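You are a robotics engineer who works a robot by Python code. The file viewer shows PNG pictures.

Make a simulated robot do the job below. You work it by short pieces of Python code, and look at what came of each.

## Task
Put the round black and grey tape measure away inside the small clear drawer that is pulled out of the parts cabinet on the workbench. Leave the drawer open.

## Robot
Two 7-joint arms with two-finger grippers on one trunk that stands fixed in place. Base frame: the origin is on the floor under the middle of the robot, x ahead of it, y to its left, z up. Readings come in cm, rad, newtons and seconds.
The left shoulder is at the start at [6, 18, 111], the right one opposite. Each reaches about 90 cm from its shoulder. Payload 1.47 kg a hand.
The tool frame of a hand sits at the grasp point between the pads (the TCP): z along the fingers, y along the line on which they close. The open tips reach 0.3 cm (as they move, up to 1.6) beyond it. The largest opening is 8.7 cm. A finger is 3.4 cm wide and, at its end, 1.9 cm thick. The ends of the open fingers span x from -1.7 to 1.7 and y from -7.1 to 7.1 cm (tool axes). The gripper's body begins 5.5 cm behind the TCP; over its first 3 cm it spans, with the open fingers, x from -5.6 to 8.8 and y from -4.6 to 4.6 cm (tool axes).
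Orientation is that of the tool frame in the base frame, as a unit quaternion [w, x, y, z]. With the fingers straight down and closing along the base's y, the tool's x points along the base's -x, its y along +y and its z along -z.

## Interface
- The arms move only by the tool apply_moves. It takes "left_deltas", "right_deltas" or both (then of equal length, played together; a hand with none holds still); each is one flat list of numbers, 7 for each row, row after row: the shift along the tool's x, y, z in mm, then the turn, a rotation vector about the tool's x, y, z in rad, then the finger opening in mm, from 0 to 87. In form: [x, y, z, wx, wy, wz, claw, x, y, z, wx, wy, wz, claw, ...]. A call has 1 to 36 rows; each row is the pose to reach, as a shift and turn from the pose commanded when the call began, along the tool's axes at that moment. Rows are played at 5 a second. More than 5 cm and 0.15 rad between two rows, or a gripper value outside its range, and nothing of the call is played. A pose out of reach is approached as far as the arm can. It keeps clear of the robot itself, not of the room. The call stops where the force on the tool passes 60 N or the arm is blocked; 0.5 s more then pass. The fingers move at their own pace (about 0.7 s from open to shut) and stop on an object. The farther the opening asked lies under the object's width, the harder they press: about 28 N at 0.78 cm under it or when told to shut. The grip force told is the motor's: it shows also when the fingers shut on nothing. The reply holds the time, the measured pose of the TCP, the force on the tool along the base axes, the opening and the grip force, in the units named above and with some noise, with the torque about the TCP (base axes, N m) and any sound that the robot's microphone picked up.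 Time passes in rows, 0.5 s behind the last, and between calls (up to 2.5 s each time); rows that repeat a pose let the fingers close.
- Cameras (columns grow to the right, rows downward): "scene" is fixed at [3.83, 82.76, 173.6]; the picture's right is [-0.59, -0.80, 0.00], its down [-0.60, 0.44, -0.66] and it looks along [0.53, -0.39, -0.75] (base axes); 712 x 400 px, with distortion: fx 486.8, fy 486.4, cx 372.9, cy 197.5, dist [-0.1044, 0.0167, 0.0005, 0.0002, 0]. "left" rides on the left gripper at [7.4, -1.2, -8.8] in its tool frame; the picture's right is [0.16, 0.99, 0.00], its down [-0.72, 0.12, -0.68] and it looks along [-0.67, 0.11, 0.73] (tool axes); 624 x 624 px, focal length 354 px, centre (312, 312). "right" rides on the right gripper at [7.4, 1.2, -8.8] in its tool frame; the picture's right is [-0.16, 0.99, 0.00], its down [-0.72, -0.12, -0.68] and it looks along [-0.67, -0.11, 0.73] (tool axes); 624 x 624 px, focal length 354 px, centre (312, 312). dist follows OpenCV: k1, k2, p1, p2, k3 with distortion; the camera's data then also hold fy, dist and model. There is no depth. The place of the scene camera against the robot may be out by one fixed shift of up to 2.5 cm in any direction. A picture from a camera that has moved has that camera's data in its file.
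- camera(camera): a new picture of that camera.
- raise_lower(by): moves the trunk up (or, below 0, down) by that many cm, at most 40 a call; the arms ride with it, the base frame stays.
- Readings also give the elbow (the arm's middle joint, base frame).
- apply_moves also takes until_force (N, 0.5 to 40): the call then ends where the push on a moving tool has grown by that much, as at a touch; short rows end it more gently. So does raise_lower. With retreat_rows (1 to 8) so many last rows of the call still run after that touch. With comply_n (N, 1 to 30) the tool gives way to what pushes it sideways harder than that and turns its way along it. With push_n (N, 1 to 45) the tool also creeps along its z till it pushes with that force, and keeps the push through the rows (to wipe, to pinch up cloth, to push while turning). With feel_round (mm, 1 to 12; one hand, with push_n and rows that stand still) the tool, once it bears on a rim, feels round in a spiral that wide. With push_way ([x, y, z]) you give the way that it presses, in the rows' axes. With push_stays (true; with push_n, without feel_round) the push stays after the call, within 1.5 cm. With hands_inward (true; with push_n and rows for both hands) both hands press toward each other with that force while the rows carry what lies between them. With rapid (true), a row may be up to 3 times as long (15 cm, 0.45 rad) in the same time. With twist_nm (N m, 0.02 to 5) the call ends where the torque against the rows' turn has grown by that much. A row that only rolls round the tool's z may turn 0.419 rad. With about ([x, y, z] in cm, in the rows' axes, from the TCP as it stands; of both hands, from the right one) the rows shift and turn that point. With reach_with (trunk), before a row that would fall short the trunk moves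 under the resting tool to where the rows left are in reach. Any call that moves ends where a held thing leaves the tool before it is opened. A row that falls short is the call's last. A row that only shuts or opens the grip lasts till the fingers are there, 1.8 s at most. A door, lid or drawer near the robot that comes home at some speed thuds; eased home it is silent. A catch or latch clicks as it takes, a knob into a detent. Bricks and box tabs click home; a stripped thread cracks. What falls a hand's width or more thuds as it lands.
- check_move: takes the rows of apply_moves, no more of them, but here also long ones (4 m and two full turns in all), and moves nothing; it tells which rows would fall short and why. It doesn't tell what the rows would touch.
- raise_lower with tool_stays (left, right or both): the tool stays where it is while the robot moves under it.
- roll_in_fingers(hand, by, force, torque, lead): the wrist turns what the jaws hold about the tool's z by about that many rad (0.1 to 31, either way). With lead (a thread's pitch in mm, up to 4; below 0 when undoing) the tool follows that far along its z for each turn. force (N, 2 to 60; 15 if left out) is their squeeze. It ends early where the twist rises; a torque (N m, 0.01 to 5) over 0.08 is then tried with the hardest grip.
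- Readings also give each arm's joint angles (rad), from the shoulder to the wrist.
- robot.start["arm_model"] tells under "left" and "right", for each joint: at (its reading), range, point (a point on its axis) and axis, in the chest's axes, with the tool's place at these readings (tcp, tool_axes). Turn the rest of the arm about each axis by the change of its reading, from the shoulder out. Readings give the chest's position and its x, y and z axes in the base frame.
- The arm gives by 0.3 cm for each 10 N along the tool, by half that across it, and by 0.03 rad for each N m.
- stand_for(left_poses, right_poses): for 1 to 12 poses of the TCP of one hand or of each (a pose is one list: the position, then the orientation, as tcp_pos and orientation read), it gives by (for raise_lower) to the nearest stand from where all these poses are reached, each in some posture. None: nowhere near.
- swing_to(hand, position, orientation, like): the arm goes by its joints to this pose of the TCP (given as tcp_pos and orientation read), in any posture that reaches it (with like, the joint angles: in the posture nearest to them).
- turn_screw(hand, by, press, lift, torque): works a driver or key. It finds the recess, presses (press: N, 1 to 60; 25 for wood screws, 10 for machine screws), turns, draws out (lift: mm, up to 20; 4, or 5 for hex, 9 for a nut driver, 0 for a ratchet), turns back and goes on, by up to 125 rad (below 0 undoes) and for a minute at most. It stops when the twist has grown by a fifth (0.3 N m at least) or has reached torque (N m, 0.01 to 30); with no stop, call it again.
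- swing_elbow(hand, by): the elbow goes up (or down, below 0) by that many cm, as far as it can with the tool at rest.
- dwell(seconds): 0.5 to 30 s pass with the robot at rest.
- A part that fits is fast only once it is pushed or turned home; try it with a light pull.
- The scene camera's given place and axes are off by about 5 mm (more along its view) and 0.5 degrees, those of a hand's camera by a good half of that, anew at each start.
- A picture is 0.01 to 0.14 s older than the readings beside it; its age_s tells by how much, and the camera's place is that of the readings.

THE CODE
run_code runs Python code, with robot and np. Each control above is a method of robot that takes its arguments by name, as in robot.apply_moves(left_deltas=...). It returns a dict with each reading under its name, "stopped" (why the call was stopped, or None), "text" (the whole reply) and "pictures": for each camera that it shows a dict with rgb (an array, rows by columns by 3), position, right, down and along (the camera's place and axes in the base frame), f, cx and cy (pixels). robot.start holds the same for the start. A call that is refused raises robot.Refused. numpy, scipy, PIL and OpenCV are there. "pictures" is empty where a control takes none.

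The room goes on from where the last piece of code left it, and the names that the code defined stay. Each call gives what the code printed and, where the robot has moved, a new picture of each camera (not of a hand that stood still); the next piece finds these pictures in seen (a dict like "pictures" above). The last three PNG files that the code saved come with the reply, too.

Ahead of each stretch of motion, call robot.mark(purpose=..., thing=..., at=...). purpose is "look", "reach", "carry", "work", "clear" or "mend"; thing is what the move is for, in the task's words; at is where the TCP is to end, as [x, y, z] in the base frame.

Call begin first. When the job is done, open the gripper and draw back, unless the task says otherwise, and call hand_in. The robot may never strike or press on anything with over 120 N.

Request:
begin()

```text
The code runs in /workdir/runs/start0.
t: 0.0
left_tcp_pos: [31.87, 43.96, 113.51]
left_orientation: [0.0, 0.001, 1.0, 0.001]
left_wrist_force: [-0.2, -0.2, 0.8]
left_ft_torque: [0.0, 0.03, 0.0]
left_finger_gap: 8.65
left_grip_force: 0.1
left_joint angles: [0.557, -0.162, -0.019, 2.058, -0.337, 1.073, -0.442]
left_elbow: [4.05, 29.54, 145.97]
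right_tcp_pos: [58.56, 0.1, 117.7]
right_orientation: [0.0, -0.001, 1.0, 0.0]
right_wrist_force: [0.7, 0.8, -0.4]
right_ft_torque: [-0.04, -0.01, -0.05]
right_finger_gap: 8.66
right_grip_force: 0.1
right_joint angles: [-0.415, 0.677, 0.072, 1.239, -0.36, 1.405, 0.567]
right_elbow: [29.56, -16.69, 139.05]
trunk travel left (down, up): [-10.9, 12.1]
chest position: [2.97, 0.01, 110.99]
chest axes: [[1.0, 0.0, 0.0], [0.0, 1.0, 0.0], [0.0, 0.0, 1.0]]
at 0 s; pictures: scene, right, left
```

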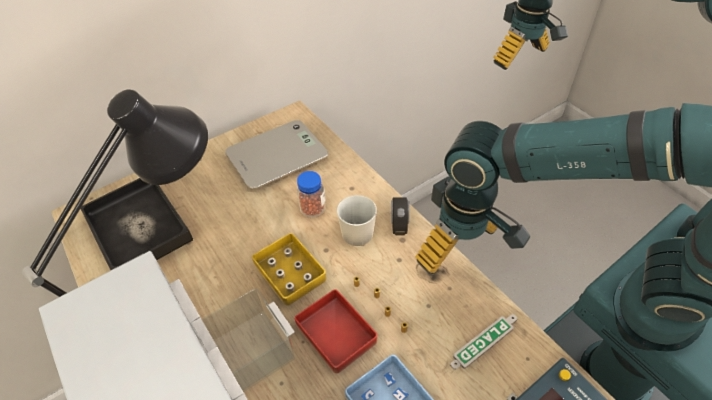

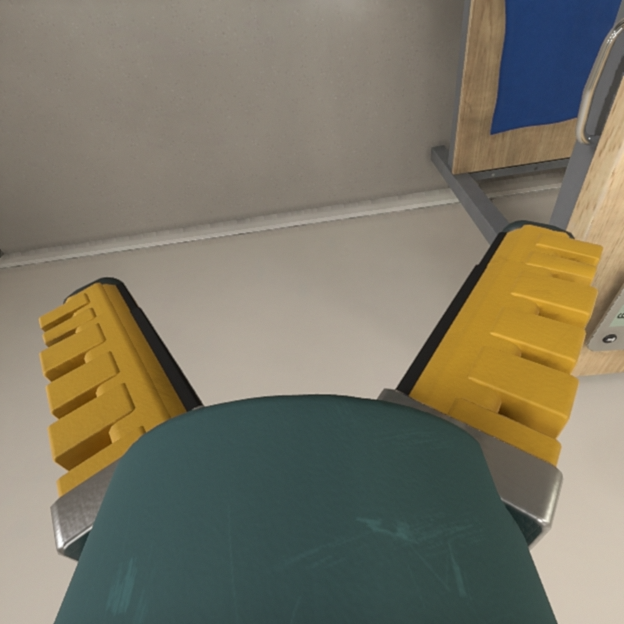

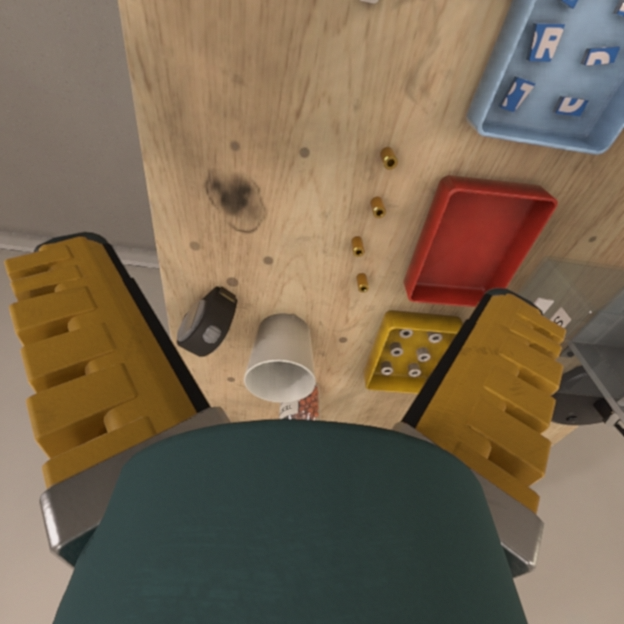

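```python
from PIL import Image
import cv2
S=robot.start
print(S.keys())
for k,p in S['pictures'].items():
    print(k,{a:b for a,b in p.items() if a!='rgb'})
print(S['arm_model'])
def crop(p,box,scale,name):
    im=Image.fromarray(np.asarray(p['rgb']).astype(np.uint8)).crop(box)
    im=im.resize((im.width*scale,im.height*scale),Image.BICUBIC); im.save(name)
P=S['pictures']
crop(P['scene'],(320,170,460,270),8,'a.png')
crop(P['scene'],(130,240,330,400),6,'b.png')
crop(P['left'],(150,260,330,420),6,'c.png')
```

```text
dict_keys(['stopped', 'text', 't', 'left_tcp_pos', 'left_orientation', 'left_wrist_force', 'left_ft_torque', 'left_finger_gap', 'left_grip_force', 'left_joint angles', 'left_elbow', 'right_tcp_pos', 'right_orientation', 'right_wrist_force', 'right_ft_torque', 'right_finger_gap', 'right_grip_force', 'right_joint angles', 'right_elbow', 'trunk travel left (down, up)', 'chest position', 'chest axes', 'pictures', 'arm_model'])
scene {'position': array([  3.83,  82.76, 173.6 ]), 'right': array([-0.5936, -0.8047,  0.    ]), 'down': array([-0.6026,  0.4445, -0.6628]), 'along': array([ 0.5334, -0.3935, -0.7488]), 'f': 486.8, 'cx': 372.9, 'cy': 197.5, 'fy': 486.4, 'dist': array([-0.1044,  0.0167,  0.0005,  0.0002,  0.    ]), 'model': 'radial', 'age_s': 0.107}
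right {'position': array([ 51.15,   1.45, 126.58]), 'right': array([ 0.1579,  0.9874, -0.    ]), 'down': array([ 0.7237, -0.1158,  0.6803]), 'along': array([ 0.6718, -0.1074, -0.7329]), 'f': 354.2, 'cx': 312.0, 'cy': 312.0, 'age_s': 0.098}
left {'position': array([ 24.31,  42.71, 122.33]), 'right': array([-1.581e-01,  9.874e-01,  5.000e-04]), 'down': array([0.7245, 0.1156, 0.6795]), 'along': array([ 0.6709,  0.1078, -0.7337]), 'f': 354.2, 'cx': 312.0, 'cy': 312.0, 'age_s': 0.126}
{'left': {'at': [0.55746, -0.16249, -0.0199, 2.05844, -0.33685, 1.07338, -0.44122], 'range': [[-2.25147, 2.25147], [-1.46608, 2.05949], [-2.56563, 2.56563], [0.03491, 2.56563], [-2.86234, 2.86234], [-2.00713, 2.00713], [-3.00197, 3.00197]], 'point': [[3.0, 12.29, -15.56], [3.0, 17.97, 0.0], [1.5, 20.79, 10.44], [1.1, 29.47, 34.69], [10.65, 35.34, 32.67], [28.8, 43.92, 21.77], [28.8, 43.92, 14.77]], 'axis': [[0.0, 0.3429, 0.9394], [-0.529, 0.7972, -0.291], [0.1373, -0.258, -0.9564], [-0.5456, 0.7861, -0.2904], [-0.7947, -0.3753, 0.4771], [-0.427, 0.9043, 0.0001], [0.0, -0.0001, 1.0]], 'slides': [False, False, False, False, False, False, False], 'tcp': [28.8, 43.92, 2.53], 'tool_axes': [[-1.0, 0.0001, 0.0], [0.0001, 1.0, 0.0001], [0.0, 0.0001, -1.0]]}, 'right': {'at': [-0.41556, 0.67701, 0.07191, 1.23918, -0.35989, 1.40447, 0.56741], 'range': [[-2.25147, 2.25147], [-1.46608, 2.05949], [-2.56563, 2.56563], [0.03491, 2.56563], [-2.86234, 2.86234], [-2.00713, 2.00713], [-3.00197, 3.00197]], 'point': [[3.0, -12.29, -15.56], [3.0, -17.97, 0.0], [9.26, -18.29, 8.94], [26.43, -16.91, 28.09], [36.57, -12.01, 29.78], [55.57, 0.1, 26.0], [55.57, 0.1, 19.0]], 'axis': [[0.0, 0.3429, -0.9394], [-0.4037, 0.8594, 0.3137], [0.5732, -0.0297, 0.8189], [-0.4538, 0.8206, 0.3474], [0.8317, 0.53, -0.1654], [-0.5374, 0.8433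, 0.0002], [0.0, 0.0002, -1.0]], 'slides': [False, False, False, False, False, False, False], 'tcp': [55.57, 0.1, 6.76], 'tool_axes': [[-1.0, 0.0, 0.0], [0.0, 1.0, 0.0002], [0.0, 0.0002, -1.0]]}}
at 0 s; pictures: a.png, b.png, c.png
```

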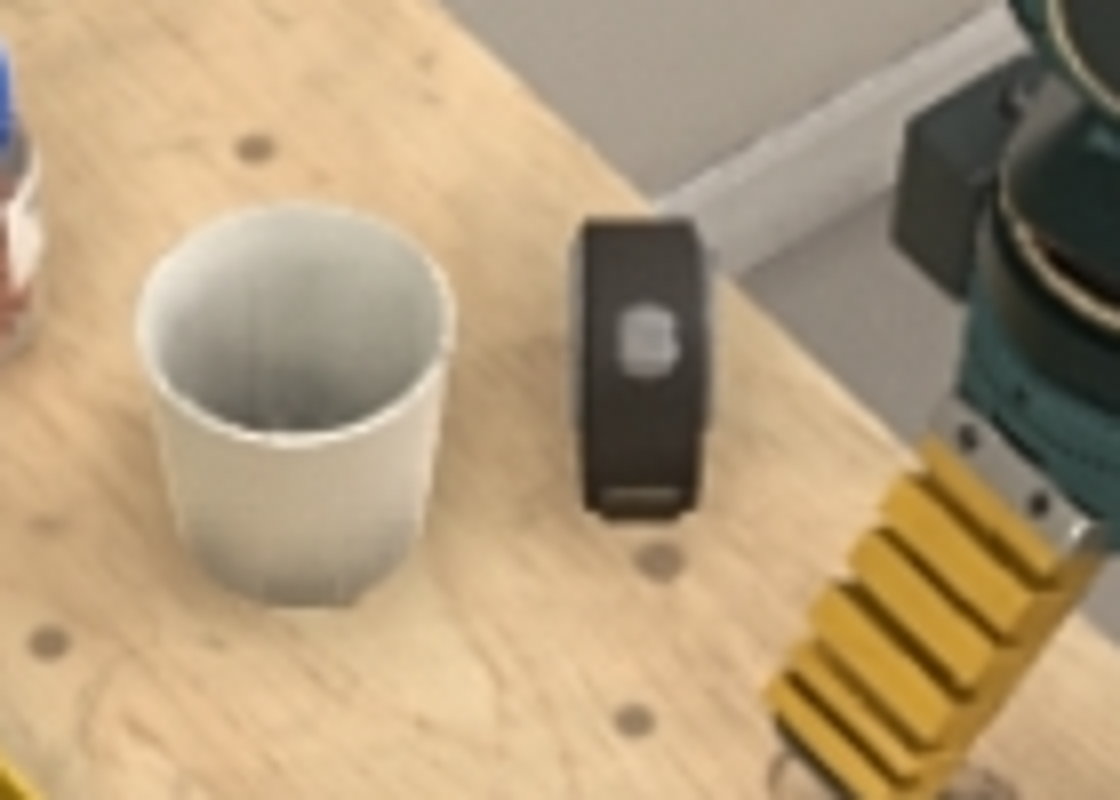

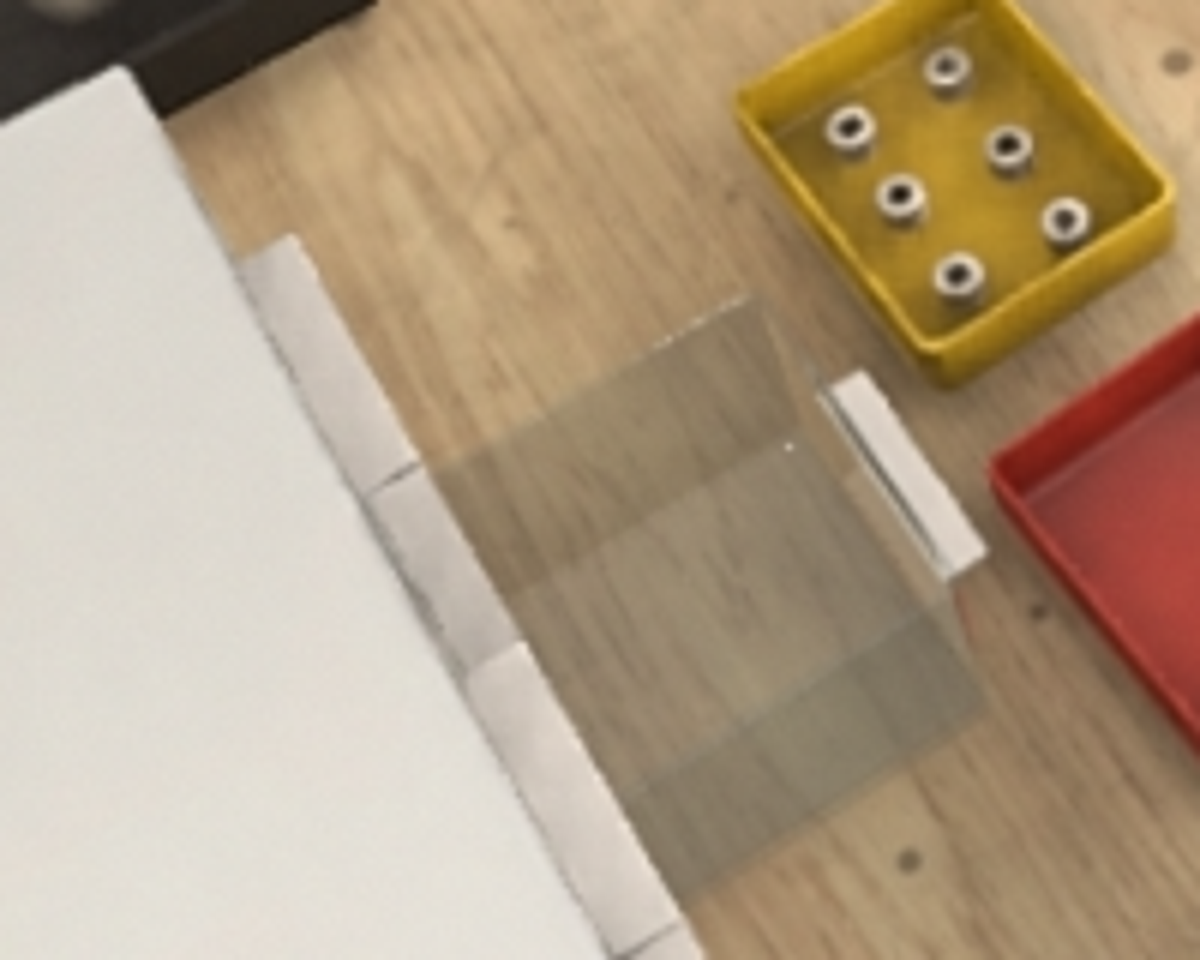

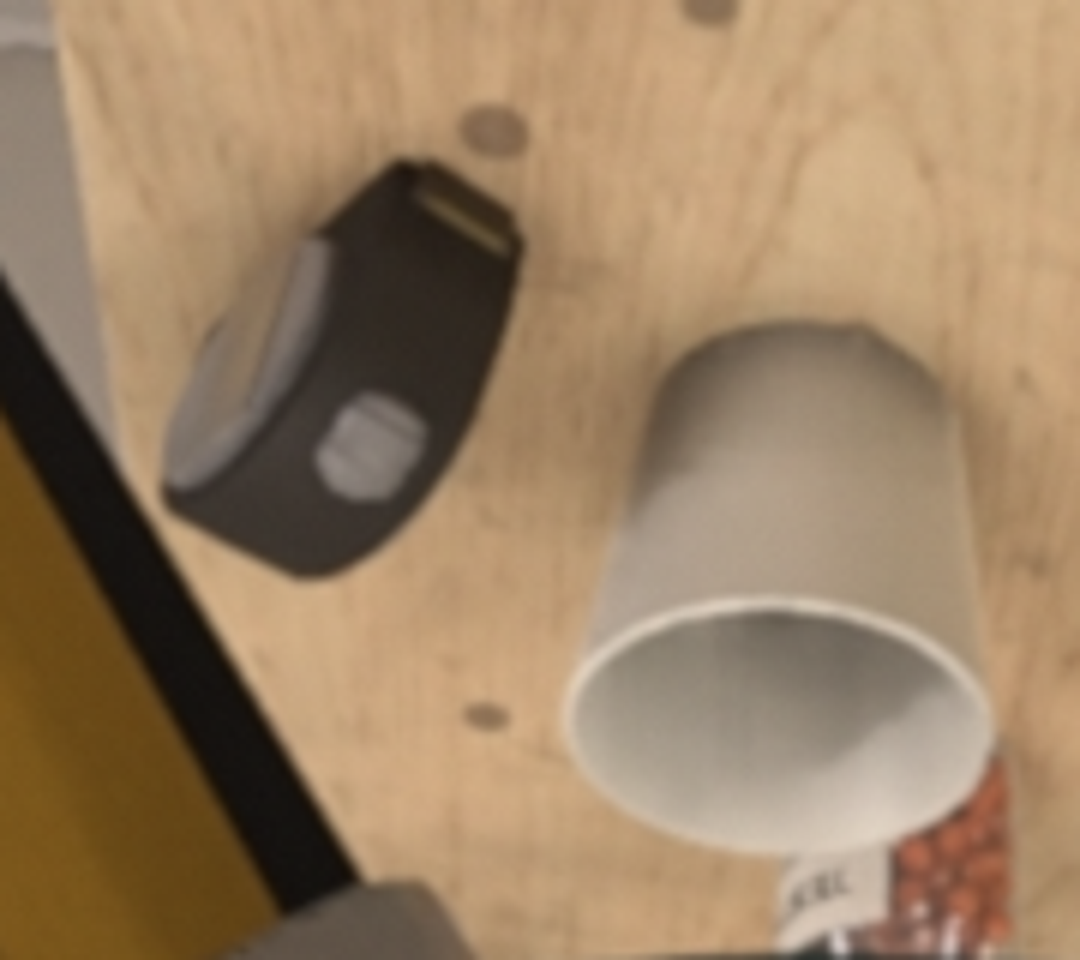

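```python
def ray(p,uv):
    u,v=uv
    if 'dist' in p:
        K=np.array([[p['f'],0,p['cx']],[0,p['fy'],p['cy']],[0,0,1]])
        x,y=cv2.undistortPoints(np.array([[[u,v]]],float),K,np.array(p['dist'],float))[0,0]
    else:
        x=(u-p['cx'])/p['f']; y=(v-p['cy'])/p['f']
    d=x*np.array(p['right'])+y*np.array(p['down'])+np.array(p['along'])
    return np.array(p['position'],float),d/np.linalg.norm(d)
def proj(p,X):
    X=np.atleast_2d(np.array(X,float))-np.array(p['position'])
    c=np.stack([X@p['right'],X@p['down'],X@p['along']],1)
    if 'dist' in p:
        K=np.array([[p['f'],0,p['cx']],[0,p['fy'],p['cy']],[0,0,1]])
        return cv2.projectPoints(c,np.zeros(3),np.zeros(3),K,np.array(p['dist'],float))[0][:,0]
    return np.stack([p['cx']+p['f']*c[:,0]/c[:,2],p['cy']+p['f']*c[:,1]/c[:,2]],1)
def tri(*obs):
    A=np.zeros((3,3));b=np.zeros(3);rs=[]
    for p,uv in obs:
        o,d=ray(p,uv);M=np.eye(3)-np.outer(d,d);A+=M;b+=M@o;rs.append((o,M))
    X=np.linalg.solve(A,b)
    return X.round(2),[round(float(np.linalg.norm(M@(X-o))),2) for o,M in rs]
def onz(p,uv,z):
    o,d=ray(p,uv);return (o+d*(z-o[2])/d[2]).round(2)
sc=P['scene'];L0=P['left']
crop(sc,(300,220,480,360),6,'a.png')
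crop(L0,(170,120,420,400),4,'b.png')
crop(L0,(480,230,624,450),5,'c.png')
print('dot by tape',tri((sc,(402.2,240.2)),(L0,(232.3,281.8))))
print('dot2',tri((sc,(399.2,260)),(L0,(268,260.5))))
print('button',tri((sc,(401.2,212.5)),(L0,(211.8,334.3))))
print('hook',tri((sc,(400,231.8)),(L0,(227.3,297.5))))
print('cup rim',tri((sc,(357,210.4)),(L0,(280,381))))
```

```text
dot by tape (array([54.02, 37.38, 84.38]), [1.07, 1.07])
dot2 (array([50.07, 41.58, 84.3 ]), [0.85, 0.85])
button (array([55.25, 36.75, 92.93]), [1.28, 1.28])
hook (array([55.08, 37.17, 86.38]), [1.14, 1.14])
cup rim (array([59.89, 45.28, 95.22]), [1.25, 1.25])
at 0 s; pictures: a.png, b.png, c.png
```

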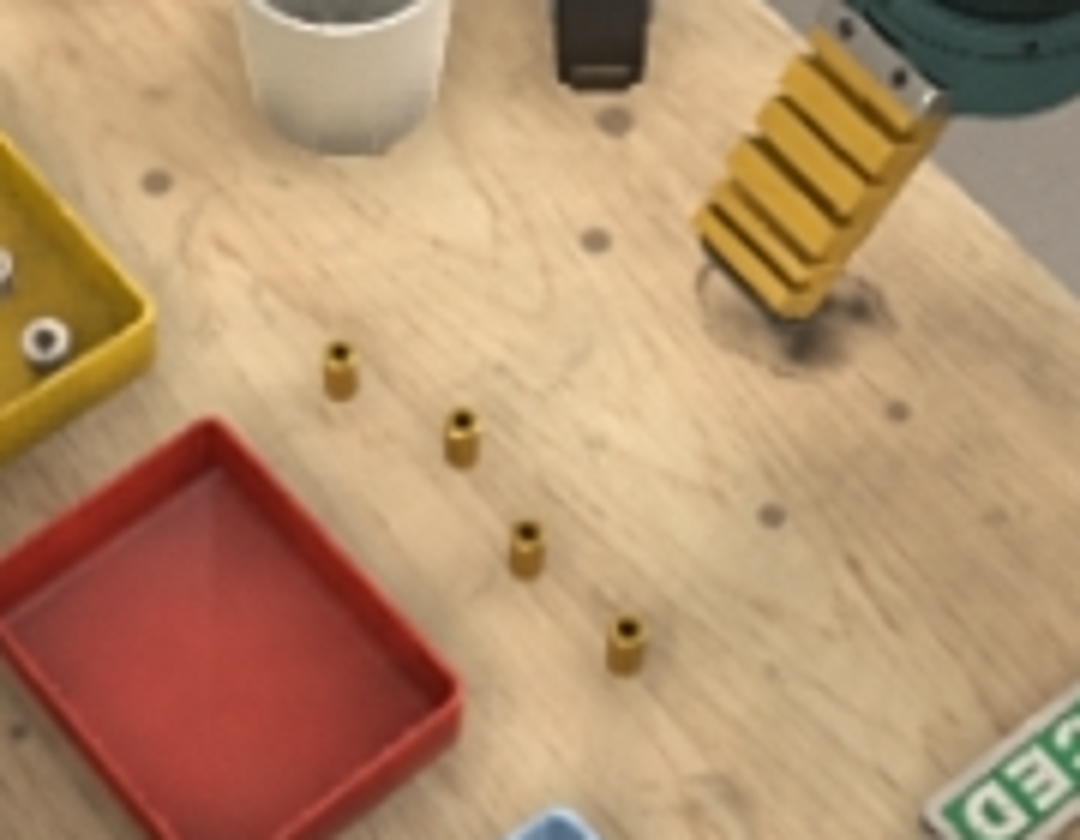

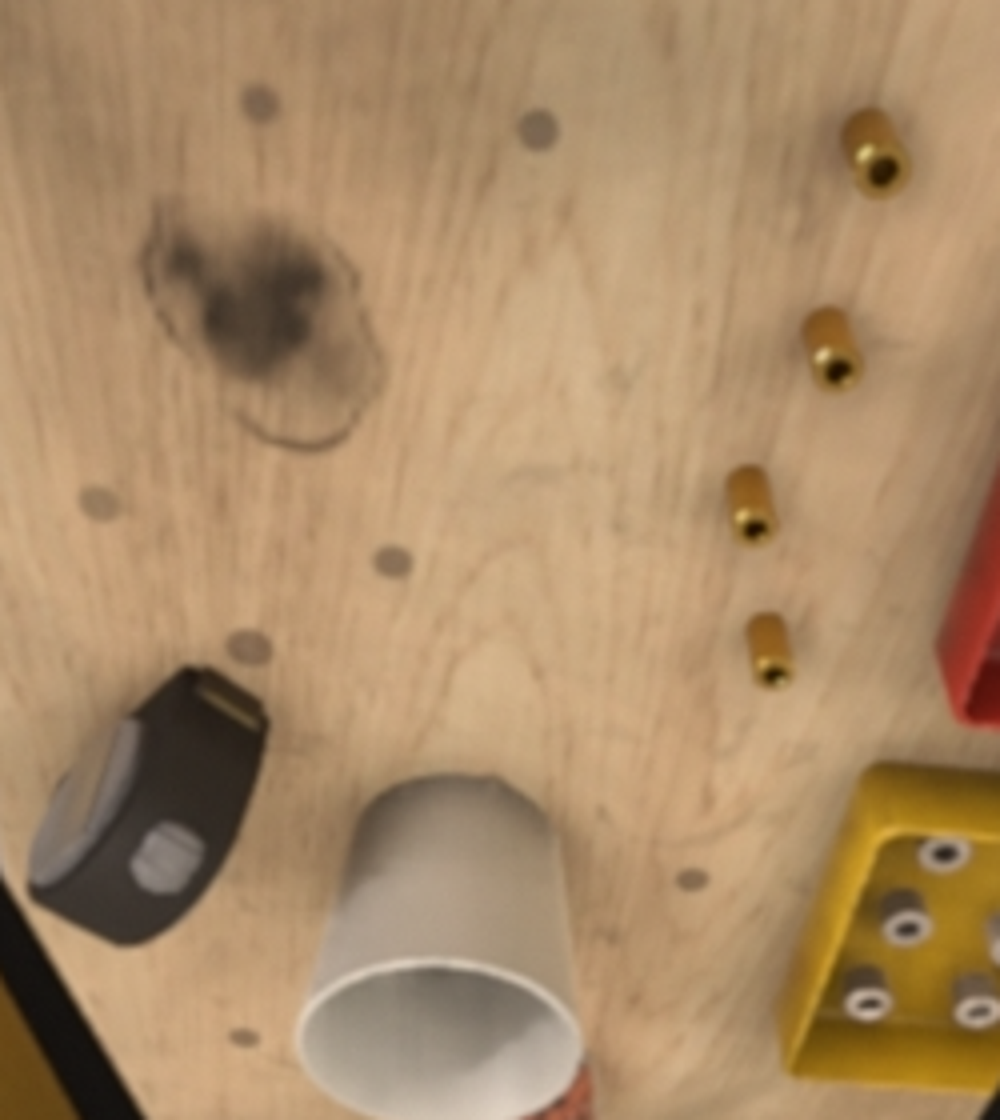

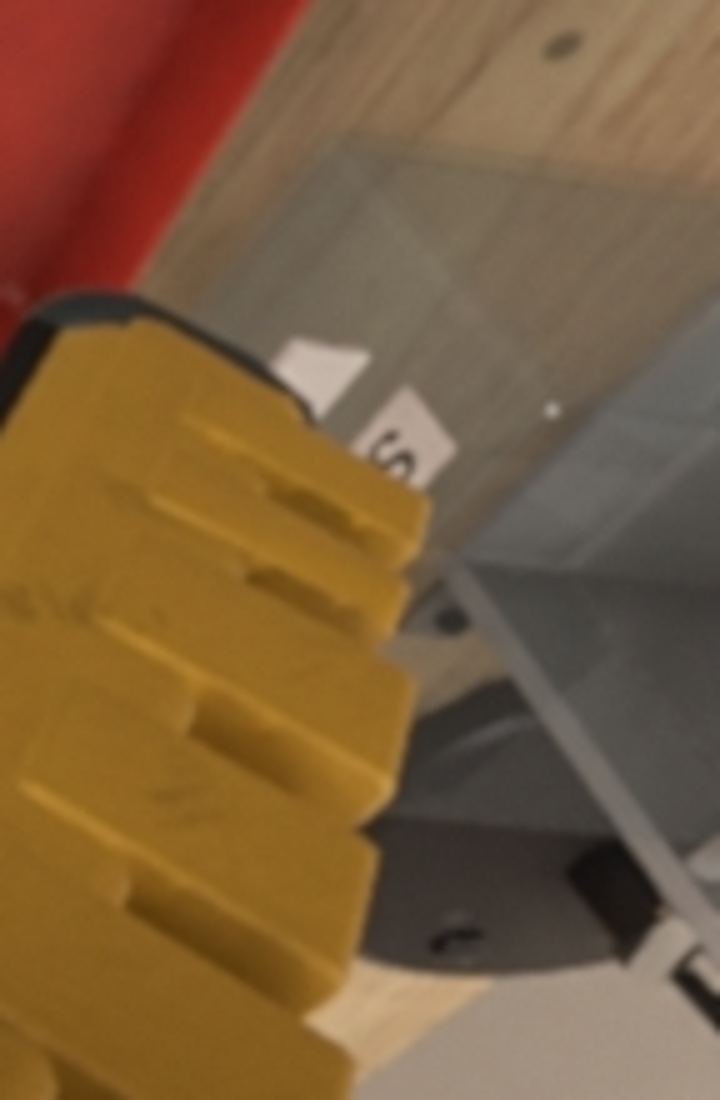

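```python
from scipy.optimize import least_squares
from scipy.spatial.transform import Rotation as Rot
def cv_(o,s,xy): return (o[0]+xy[0]/s-0.5,o[1]+xy[1]/s-0.5)
pairs=[((615,121),(249,648)),((595,240),(393,562)),((897,410),(260,103)),((771,515),(538,130)),((156,182),(692,880)),
((339,352),(774,675)),((462,420),(755,527)),((527,531),(838,370)),((627,628),(882,170))]
pairs=[(cv_((300,220),6,a),cv_((170,120),4,b)) for a,b in pairs]
pairs.append((cv_((320,170),8,(255,148)),cv_((170,120),4,(244,1037))))
pairs.append((cv_((130,240),6,(908,860)),cv_((480,230),5,(563,46))))
for a,b in pairs: print(tri((sc,a),(L0,b)))
def overlay(p,pts,box,scale,name,lines=()):
    im=Image.fromarray(np.asarray(p['rgb']).astype(np.uint8)).crop(box)
    im=np.array(im.resize((im.width*scale,im.height*scale),Image.BICUBIC))
    f=lambda X:tuple(int(round(v)) for v in (proj(p,X)[0]+0.5-np.array(box[:2]))*scale)
    for X in pts: cv2.circle(im,f(X),3,(255,0,0),-1)
    for a,b in lines: cv2.line(im,f(a),f(b),(0,255,0),1,cv2.LINE_AA)
    Image.fromarray(im).save(name)
T=np.array(S['left_tcp_pos']);TR=np.array(S['right_tcp_pos'])
tips=lambda T:[T+[x,y,-0.3] for x in(-1.7,1.7) for y in (-4.35,4.35,-6.2,6.2)]+[T+[0,0,12.24],T+[0,0,19.24]]
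overlay(sc,tips(T),(400,120,540,300),6,'a.png')
overlay(sc,tips(TR),(470,0,590,90),8,'b.png')
crop(P['right'],(560,280,624,400),8,'c.png')
```

```text
(array([54.27, 37.22, 84.1 ]), [1.01, 1.01])
(array([50.33, 41.5 , 83.96]), [0.76, 0.76])
(array([38.65, 36.3 , 80.84]), [0.01, 0.01])
(array([37.21, 43.95, 83.45]), [0.06, 0.06])
(array([60.94, 53.69, 86.18]), [0.97, 0.97])
(array([49.74, 53.43, 88.17]), [0.72, 0.72])
(array([45.15, 51.6 , 87.66]), [0.53, 0.53])
(array([40.3 , 52.51, 87.64]), [0.34, 0.34])
(array([35.4 , 52.1 , 87.55]), [0.12, 0.12])
(array([72.73, 37.97, 86.37]), [1.34, 1.34])
(array([39.69, 77.1 , 87.44]), [0.39, 0.39])
at 0 s; pictures: a.png, b.png, c.png
```

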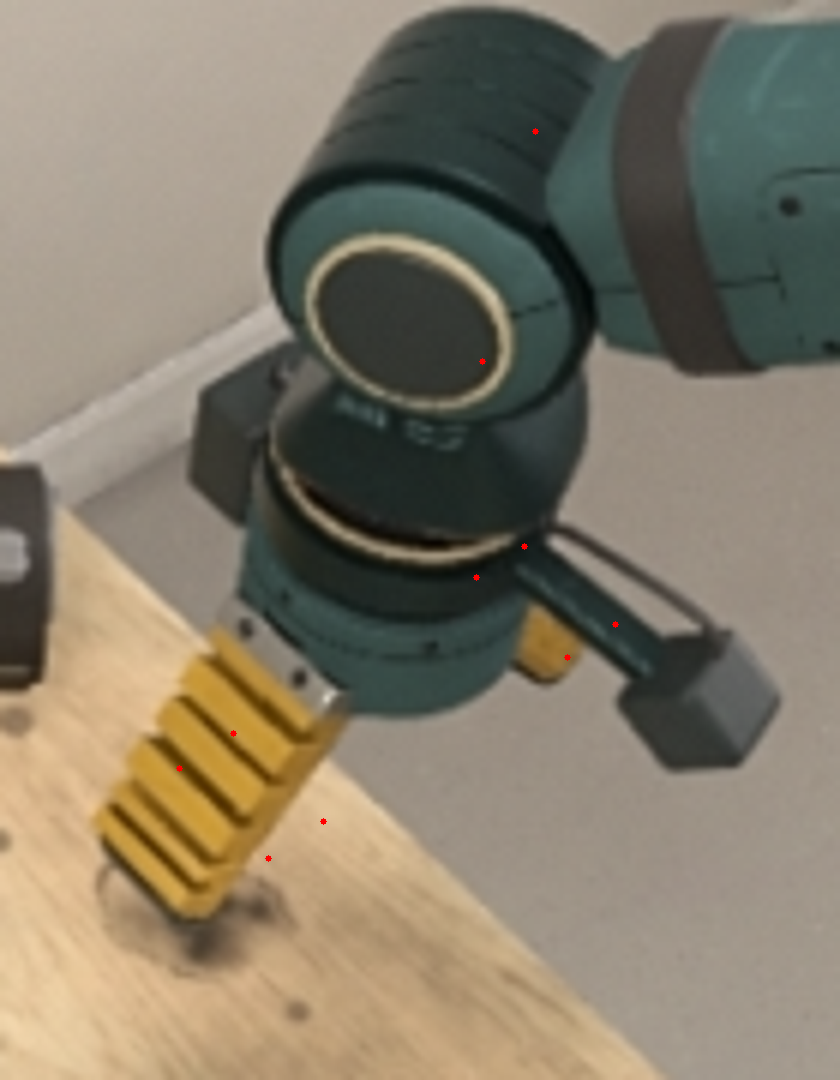

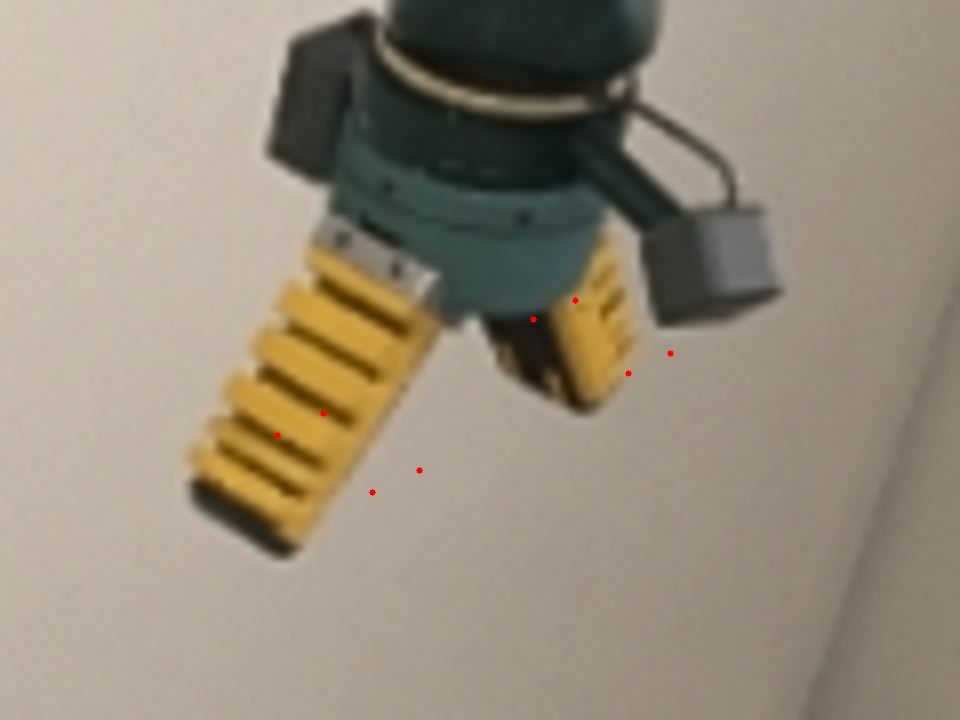

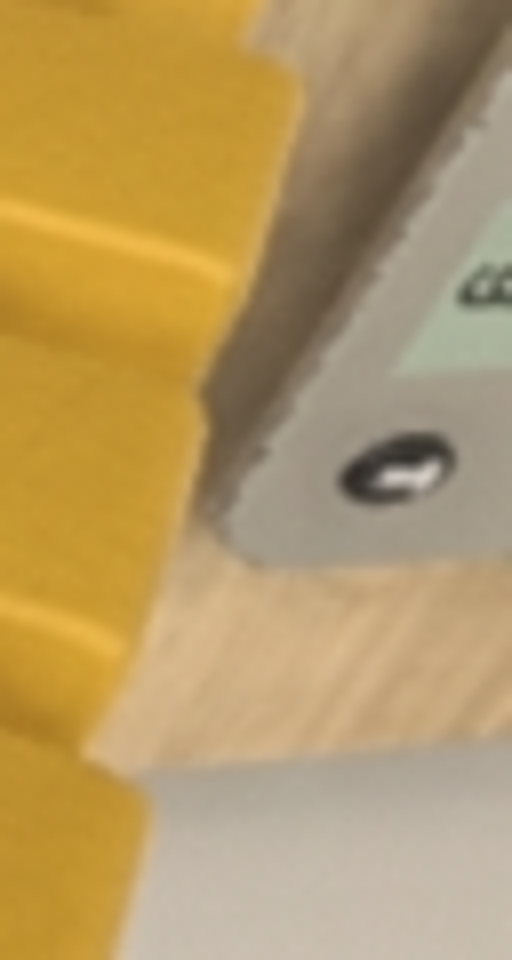

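```python
R0=P['right']
def adj(p,dt,dr):
    q=dict(p);R=Rot.from_rotvec(dr)
    q['position']=np.array(p['position'])+dt
    for k in('right','down','along'): q[k]=R.apply(p[k])
    return q
tab=[0,1,2,3,4,9,10];br=[5,6,7,8]
fing=[(T+[1.6,6.2,-0.1],cv_((400,120),6,(102,850))),(T+[-1.6,6.2,-0.1],cv_((400,120),6,(192,925))),(T+[-1.6,-4.5,-0.3],cv_((400,120),6,(548,683))),
(TR+[1.6,6.2,-0.1],cv_((470,0),8,(190,497))),(TR+[-1.6,6.2,-0.1],cv_((470,0),8,(287,555))),(TR+[-1.6,-4.5,-0.3],cv_((470,0),8,(590,412)))]
def onz_(p,uv,z):
    o,d=ray(p,uv);return (o+d*(z-o[2])/d[2])
def res(x):
    s=adj(sc,x[:3],x[3:6]);l=adj(L0,x[6:9],x[9:12]);r=[]
    for i,(a,b) in enumerate(pairs):
        X=onz_(l,b,x[12] if i in tab else x[13]); r+=list((proj(s,X)[0]-a)/0.4)
    for X,uv in fing: r+=list((proj(s,X)[0]-uv)/3)
    r+=list(x[:3]/1.5)+list(x[3:6]/0.008)+list(x[6:9]/0.25)+list(x[9:12]/0.005)
    return np.array(r)
o=least_squares(res,np.r_[np.zeros(12),85,87]);x=o.x
print(x.round(3),o.cost);print(o.fun.round(1))
print(np.sqrt(np.diag(np.linalg.inv(o.jac.T@o.jac))).round(3))
sc1=adj(sc,x[:3],x[3:6]);L1=adj(L0,x[6:9],x[9:12]);zt=x[12]
print('button',tri((sc1,cv_((320,170),8,(650,341))),(L1,cv_((150,260),6,(371,446)))))
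print('hook',tri((sc1,cv_((320,170),8,(640,494))),(L1,cv_((150,260),6,(463,222)))))
print('cup',tri((sc1,cv_((320,170),8,(296,323))),(L1,cv_((150,260),6,(780,726)))))
print('scale btn',tri((sc1,(296,126)),(R0,cv_((560,280),8,(398,468)))))
for nm,a,b in [('near bottom front',(985,708),(338,135)),('near top front',(950,590),(553,410)),('handle',(986,550),(295,340)),('handle in',(947,578),(368,355))]:
    print(nm,tri((sc1,cv_((130,240),6,a)),(L1,cv_((480,230),5,b))))
```

```text
[ 5.5800e-01 -1.7510e+00  3.3600e-01 -7.0000e-03 -1.0000e-03 -9.0000e-03
  7.6000e-02  2.2800e-01 -1.3900e-01 -0.0000e+00 -4.0000e-03  5.0000e-03
  9.0243e+01  9.2429e+01] 10.954637773148082
[-0.2 -0.7 -0.1 -0.2  0.3  0.1 -0.2  0.1  0.2 -0.2 -0.3 -0.2  0.3  0.2
  0.1  0.1  0.  -0.1  0.5  0.4 -0.2  0.2  0.7 -0.8  0.4 -0.2 -2.4  1.9
  0.6 -0.3  0.3 -0.4 -1.5  0.6  0.4 -1.2  0.2 -0.9 -0.1 -1.1  0.3  0.9
 -0.6 -0.1 -0.8  0.9]
[0.533 0.559 0.782 0.005 0.005 0.004 0.193 0.204 0.223 0.004 0.003 0.004
 0.581 0.536]
button (array([52.74, 36.92, 96.59]), [0.03, 0.03])
hook (array([51.97, 37.58, 91.37]), [0.0, 0.0])
cup (array([57.65, 44.68, 98.1 ]), [0.01, 0.01])
scale btn (array([94.77, 37.68, 91.89]), [0.05, 0.05])
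near bottom front (array([41.08, 70.5 , 91.26]), [0.01, 0.01])
near top front (array([41.18, 70.49, 99.35]), [0.15, 0.15])
handle (array([43.18, 68.54, 95.81]), [0.04, 0.04])
handle in (array([43.05, 69.93, 96.05]), [0.03, 0.03])
at 0 s; pictures: none, as the robot has not moved
```

```python
c=lambda xy:cv_((130,240),6,xy)
for z in (91.2,):
    for nm,xy in [('far bot front',(800,428)),('near bot front',(985,708)),('near bot back',(680,900)),('far bot back',(505,600))]:
        print(z,nm,onz(sc1,c(xy),z))
for z in (97,98,99,100):
    for nm,xy in [('far top front',(757,292)),('near top front',(950,590)),('near top back',(622,800)),('far top back',(425,472))]:
        print(z,nm,onz(sc1,c(xy),z))
for z in (105,110,115,120):
    print(z,'cab top',onz(sc1,c((125,65)),z),onz(sc1,c((615,955)),z),'handles',onz(sc1,c((297,235)),z),onz(sc1,c((525,643)),z),onz(sc1,c((680,925)),z))
c2=lambda xy:cv_((320,170),8,xy)
for xy,z in [((585,220),95),((695,220),95),((585,512),90.5),((700,512),90.5),((570,330),93.3),((714,330),93.3)]: print(xy,onz(sc1,c2(xy),z))
for xy in [(138,325),(455,325)]: print('cup',onz(sc1,c2(xy),98.1))
crop(sc,(0,60,356,400),3,'a.png')
im=np.asarray(sc['rgb'])[260:400,150:320].astype(float)
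im=np.clip((im-90)*2.0,0,255).astype(np.uint8)
Image.fromarray(im).resize((170*7,140*7),Image.BICUBIC).save('b.png')
```

```text
91.2 far bot front [52.63 70.39 91.2 ]
91.2 near bot front [41.13 70.49 91.2 ]
91.2 near bot back [41.27 80.61 91.2 ]
91.2 far bot back [52.75 80.65 91.2 ]
97 far top front [54.14 69.95 97.  ]
97 near top front [42.17 70.19 97.  ]
97 near top back [42.08 80.63 97.  ]
97 far top back [54.48 80.85 97.  ]
98 far top front [53.49 70.09 98.  ]
98 near top front [41.68 70.33 98.  ]
98 near top back [41.59 80.63 98.  ]
98 far top back [53.82 80.85 98.  ]
99 far top front [52.84 70.24 99.  ]
99 near top front [41.19 70.47 99.  ]
99 near top back [41.1  80.64 99.  ]
99 far top back [53.17 80.85 99.  ]
100 far top front [ 52.2   70.38 100.  ]
100 near top front [ 40.7   70.61 100.  ]
100 near top back [ 40.61  80.64 100.  ]
100 far top back [ 52.52  80.86 100.  ]
105 cab top [ 66.88  82.7  105.  ] [ 34.84  82.56 105.  ] handles [ 58.25  80.77 105.  ] [ 43.31  80.8  105.  ] [ 34.58  80.96 105.  ]
110 cab top [ 62.35  82.58 110.  ] [ 32.63  82.45 110.  ] handles [ 54.34  80.79 110.  ] [ 40.48  80.82 110.  ] [ 32.39  80.96 110.  ]
115 cab top [ 57.81  82.46 115.  ] [ 30.42  82.33 115.  ] handles [ 50.44  80.8  115.  ] [ 37.66  80.83 115.  ] [ 30.2   80.97 115.  ]
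120 cab top [ 53.28  82.34 120.  ] [ 28.21  82.22 120.  ] handles [ 46.53  80.82 120.  ] [ 34.84  80.85 120.  ] [ 28.01  80.97 120.  ]
(585, 220) [58.12 34.74 95.  ]
(695, 220) [56.33 32.34 95.  ]
(585, 512) [52.89 38.69 90.5 ]
(700, 512) [51.03 36.2  90.5 ]
(570, 330) [56.38 36.57 93.3 ]
(714, 330) [54.04 33.43 93.3 ]
cup [60.   47.96 98.1 ]
cup [55.17 41.47 98.1 ]
at 0 s; pictures: a.png, b.png
```

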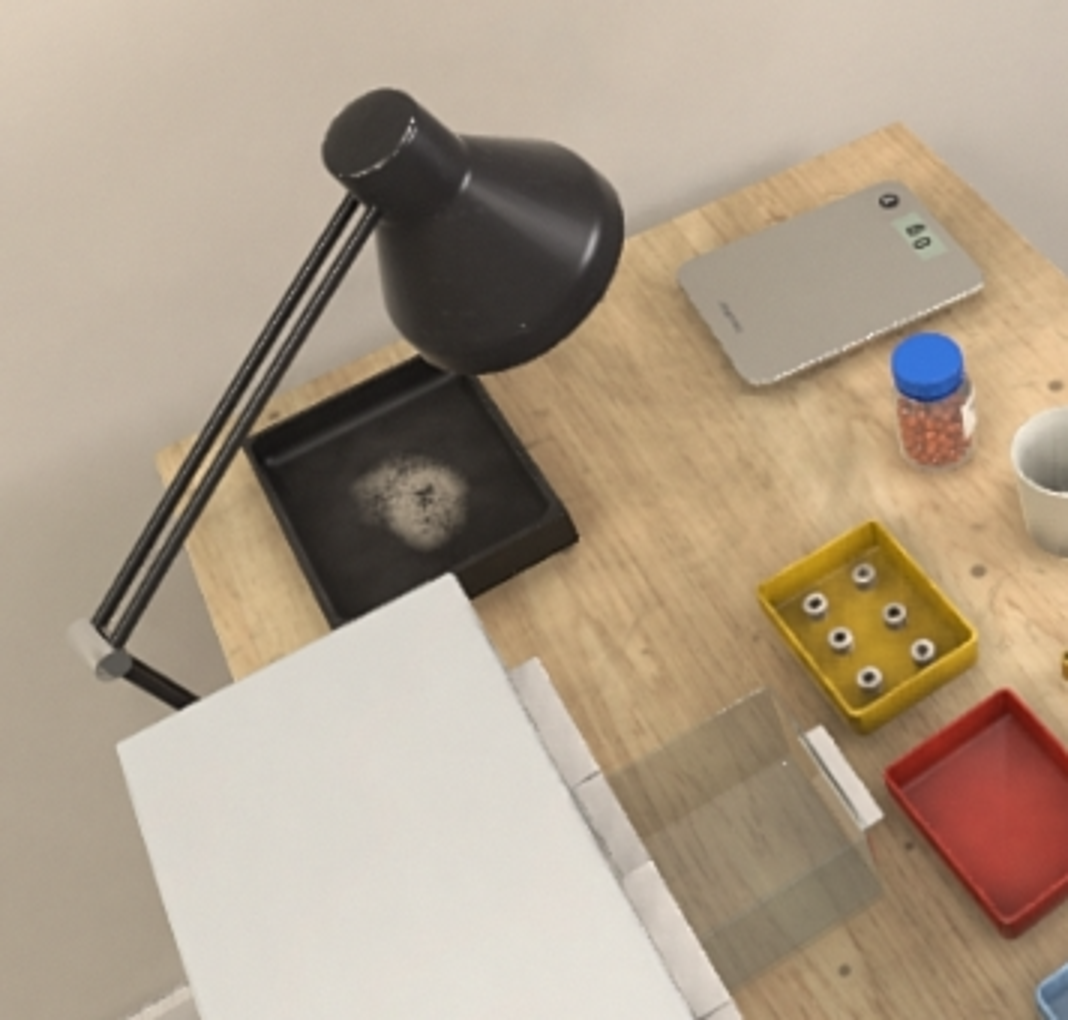

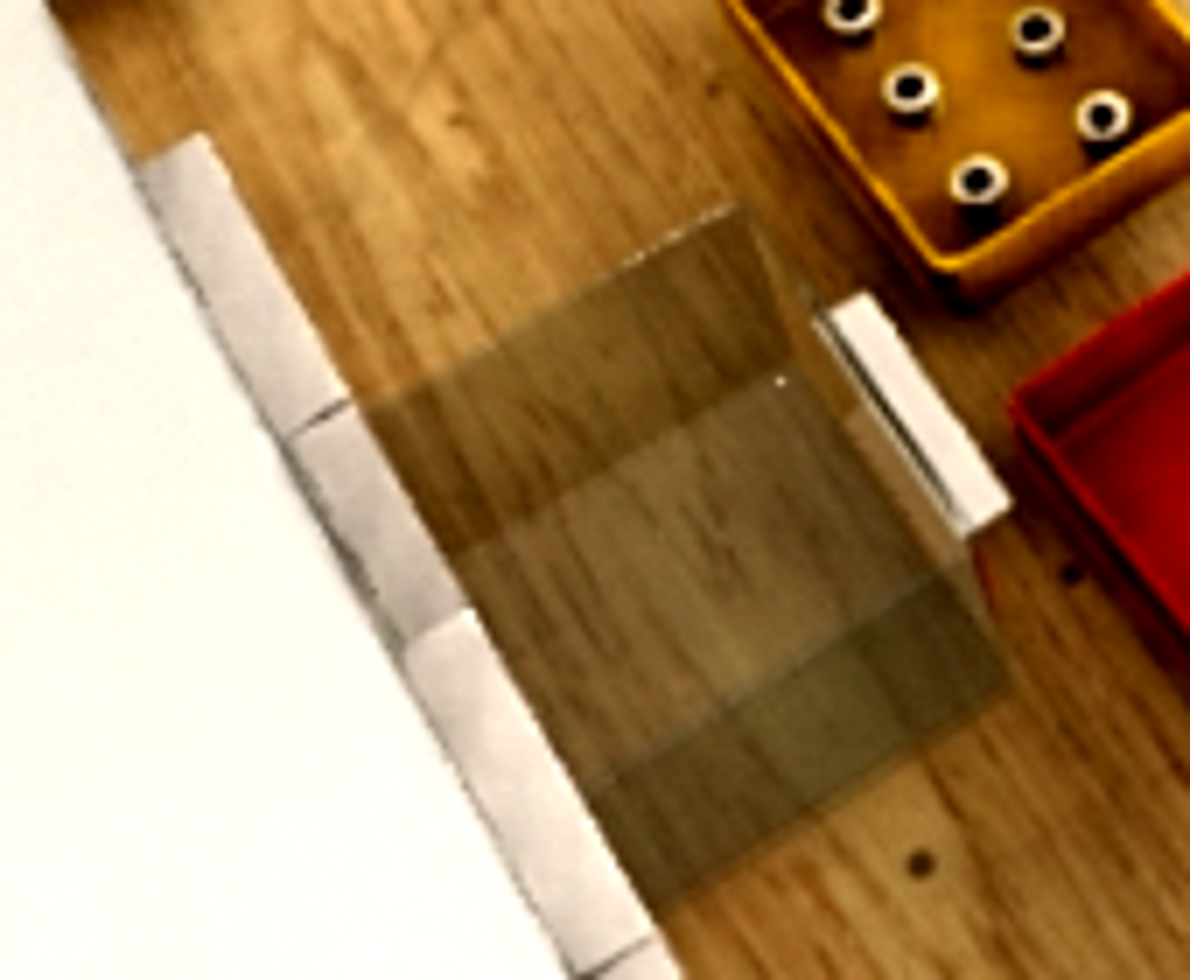

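```python
from scipy.spatial.transform import Slerp
def Rq(q): return Rot.from_quat([q[1],q[2],q[3],q[0]])
def qR(R): q=R.as_quat(); return [float(q[3]),float(q[0]),float(q[1]),float(q[2])]
def toolR(cdir,lean):
    c_=np.array([cdir[0],cdir[1],0.]);c_/=np.linalg.norm(c_);Z=np.array([0,0,1.]);a=np.radians(lean)
    z=-np.cos(a)*Z-np.sin(a)*c_;x_=np.cos(a)*c_-np.sin(a)*Z
    return Rot.from_matrix(np.stack([x_,np.cross(z,x_),z],1))
def rows(p0,R0_,poses):
    out=[]
    for p,R,g in poses:
        out+=list(R0_.inv().apply(np.array(p)-p0)*10)+list((R0_.inv()*R).as_rotvec())+[g]
    return [float(v) for v in out]
def ease(t): return t*t*(3-2*t)
def line(p0,Ra,g0,p1,Rb,g1,n):
    sl=Slerp([0,1],Rot.concatenate([Ra,Rb]))
    return [(np.array(p0)+(np.array(p1)-p0)*ease(i/n),sl(ease(i/n)),g0+(g1-g0)*ease(i/n)) for i in range(1,n+1)]
Rs=Rq(S['left_orientation'])
LEAN=12
Rg=toolR((-0.8,0.6),LEAN);G=np.array([54.4,35.5,94.4]);Pre=G-9*Rg.apply([0,0,1])
Rp=toolR((0,-1),LEAN);D=np.array([46.9,75.3,95.6])
print(Pre)
print(robot.stand_for(left_poses=[list(map(float,G))+qR(Rg),list(map(float,D))+qR(Rp),list(map(float,D+[0,-0.5,11]))+qR(Rp)])['text'])
print(robot.check_move(left_deltas=rows(T,Rs,[(Pre,Rg,58),(G,Rg,58),(G+[0,0,12],Rg,58),(D+[0,-0.5,11],Rp,58),(D,Rp,58)]))['text'])
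print('lamp base',[onz(L1,uv,92) for uv in [(571,417),(575,424),(603,402)]])
for d in (60,70,80,90,100):
    o_,d_=ray(sc1,(168,143));o2,d2=ray(sc1,(33,277));print(d,(o_+d*d_).round(1),(o2+d*d2).round(1))
```

```text
[ 52.90303583  36.62272313 103.20332841]
by: None
every row is in reach
lamp base [array([68.2 , 92.42, 92.  ]), array([70.07, 94.5 , 92.  ]), array([63.48, 94.4 , 92.  ])]
60 [ 51.4  74.9 137.1] [ 46.   93.6 132.6]
70 [ 59.2  73.9 131. ] [ 53.   95.7 125.7]
80 [ 67.   72.9 124.8] [ 59.9  97.8 118.8]
90 [ 74.9  71.9 118.7] [ 66.8  99.9 111.9]
100 [ 82.7  70.9 112.6] [ 73.8 102.  105.1]
at 0 s; pictures: scene
```

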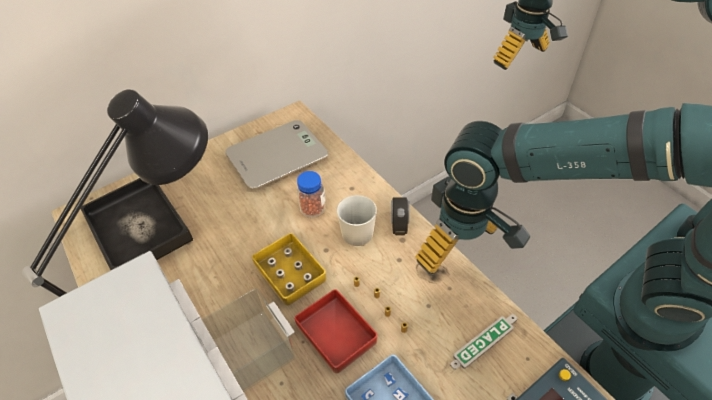

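```python
for nm,p,R in [('G',G,Rg),('D',D,Rp),('Dup',D+[0,-0.5,11],Rp),('D15',D,toolR((0,-1),15)),('D20',D,toolR((0,-1),20)),('D25',D,toolR((0,-1),25))]:
    print(nm,robot.stand_for(left_poses=[list(map(float,p))+qR(R)])['text'])
for dy in (1,2,3,4,6):
    print(dy,robot.check_move(left_deltas=rows(T,Rs,[(Pre,Rg,58),(G,Rg,58),(G+[0,0,12],Rg,58),(D+[0,-0.5+dy,11],Rp,58),(D+[0,dy,0],Rp,58)]))['text'])
AM=S['arm_model']['left'];chest=np.array(S['chest position'])
def fk(q,chest=chest):
    R=Rot.identity();t=np.zeros(3);pts=[];ax=[]
    for i in range(7):
        p=np.array(AM['point'][i]);a=np.array(AM['axis'][i])
        pts.append(R.apply(p)+t+chest);ax.append(R.apply(a))
        Ri=Rot.from_rotvec(a*(q[i]-AM['at'][i]));t=t+R.apply(p-Ri.apply(p));R=R*Ri
    return R.apply(AM['tcp'])+t+chest,R*Rot.from_matrix(np.array(AM['tool_axes']).T),np.array(pts),np.array(ax)
def ik(p,R,q0):
    def f(q):
        a,b,_,_=fk(q);return np.r_[a-p,30*(b*R.inv()).as_rotvec(),0.1*(q-q0)]
    r=np.array(AM['range']);return least_squares(f,q0,bounds=(r[:,0],r[:,1])).x
q=np.array(AM['at'])
for p,R in [(G,Rg),((G+D)/2+[0,0,12],toolR((-1,-0.4),12)),(D+[0,-0.5,11],Rp),(D,Rp)]:
    q=ik(p,R,q);a,b,pts,ax=fk(q);print(q.round(2),a.round(1),pts[3].round(1),pts[5].round(1),ax[5].round(2))
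```

```text
G by: 0.0
D by: None
Dup by: None
D15 by: 0.0
D20 by: 0.0
D25 by: 0.0
1 every row is in reach
2 every row is in reach
3 every row is in reach
4 left hand would fall short: row 4, 5 (row 4: the arm is stretched; short by 1.3 cm and 0.07 rad; another posture of the arm reaches the last pose; with reach_with the robot looks for a place from which the rows are in reach)
6 left hand would fall short: row 4, 5 (row 4: the arm is stretched; short by 3.5 cm and 0.157 rad; no clear posture reaches the last pose from here; it does with the tool turned by [0.524, 0.0, 0.0] rad about the base axes; with reach_with the robot looks for a place from which the rows are in reach)
[ 0.51  0.54  0.17  1.8  -0.41  0.61 -0.73] [54.4 35.5 94.4] [ 25.4  37.6 135. ] [ 51.2  37.9 113.2] [-0.07  0.99 -0.14]
[ 0.58  0.37 -0.04  1.49 -0.27  0.88 -0.14] [ 50.6  55.4 107. ] [ 19.9  37.9 138.3] [ 46.9  53.9 125.8] [-0.49  0.87 -0.03]
[ 0.74  0.76 -0.25  0.7  -0.18  1.26  0.71] [ 46.9  74.8 106.6] [ 25.9  44.3 126.7] [ 46.9  70.8 125.4] [-0.76  0.63  0.13]
[ 0.77  0.87 -0.25  0.81 -0.17  1.04  0.73] [46.9 75.3 95.6] [ 26.8  45.5 123.1] [ 46.9  71.3 114.4] [-0.75  0.65  0.14]
at 0 s; pictures: scene
```

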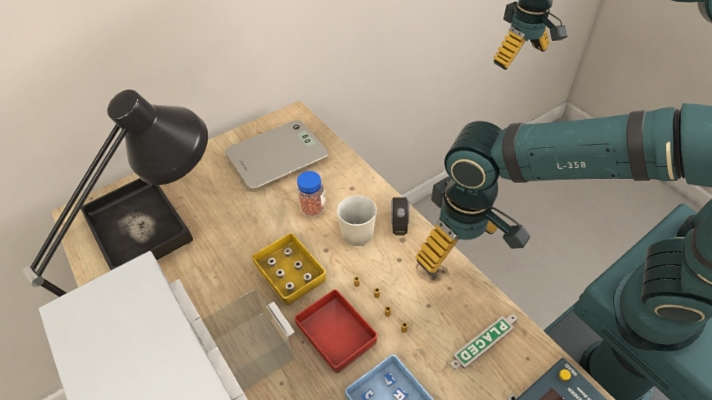

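```python
LEAN=15
Rg=toolR((-0.8,0.6),LEAN);G=np.array([54.4,35.5,94.6]);Pre=G-8.5*Rg.apply([0,0,1])
robot.mark(purpose="reach",thing="round black and grey tape measure",at=[float(v) for v in G])
r=robot.apply_moves(left_deltas=rows(T,Rs,line(T,Rs,86,Pre,Rg,60,12)))
print(r['text'])
cmd_p,cmd_R=Pre.copy(),Rg
```

```text
t: 2.9
left_tcp_pos: [52.59, 36.68, 102.85]
left_orientation: [0.123, 0.313, 0.941, -0.043]
left_wrist_force: [0.2, -0.3, -1.3]
left_ft_torque: [-0.01, 0.0, -0.02]
left_finger_gap: 6.12
left_grip_force: 3.0
left_joint angles: [0.469, 0.349, 0.113, 1.817, -0.206, 0.724, -0.909]
left_elbow: [20.24, 35.52, 139.88]
right_tcp_pos: [58.57, 0.09, 117.7]
right_orientation: [0.0, -0.001, 1.0, 0.0]
right_wrist_force: [-0.2, -0.2, 0.6]
right_ft_torque: [-0.02, 0.05, 0.03]
right_finger_gap: 8.66
right_grip_force: 0.0
right_joint angles: [-0.415, 0.677, 0.072, 1.239, -0.36, 1.405, 0.567]
right_elbow: [29.56, -16.69, 139.05]
left joints allow a turn about the tool's z of: [2.793, -4.887]
trunk travel left (down, up): [-10.9, 12.1]
chest position: [2.98, -0.0, 110.99]
chest axes: [[1.0, 0.0, -0.0001], [0.0, 1.0, 0.0001], [0.0001, -0.0001, 1.0]]
at 3 s; pictures: scene, left
```

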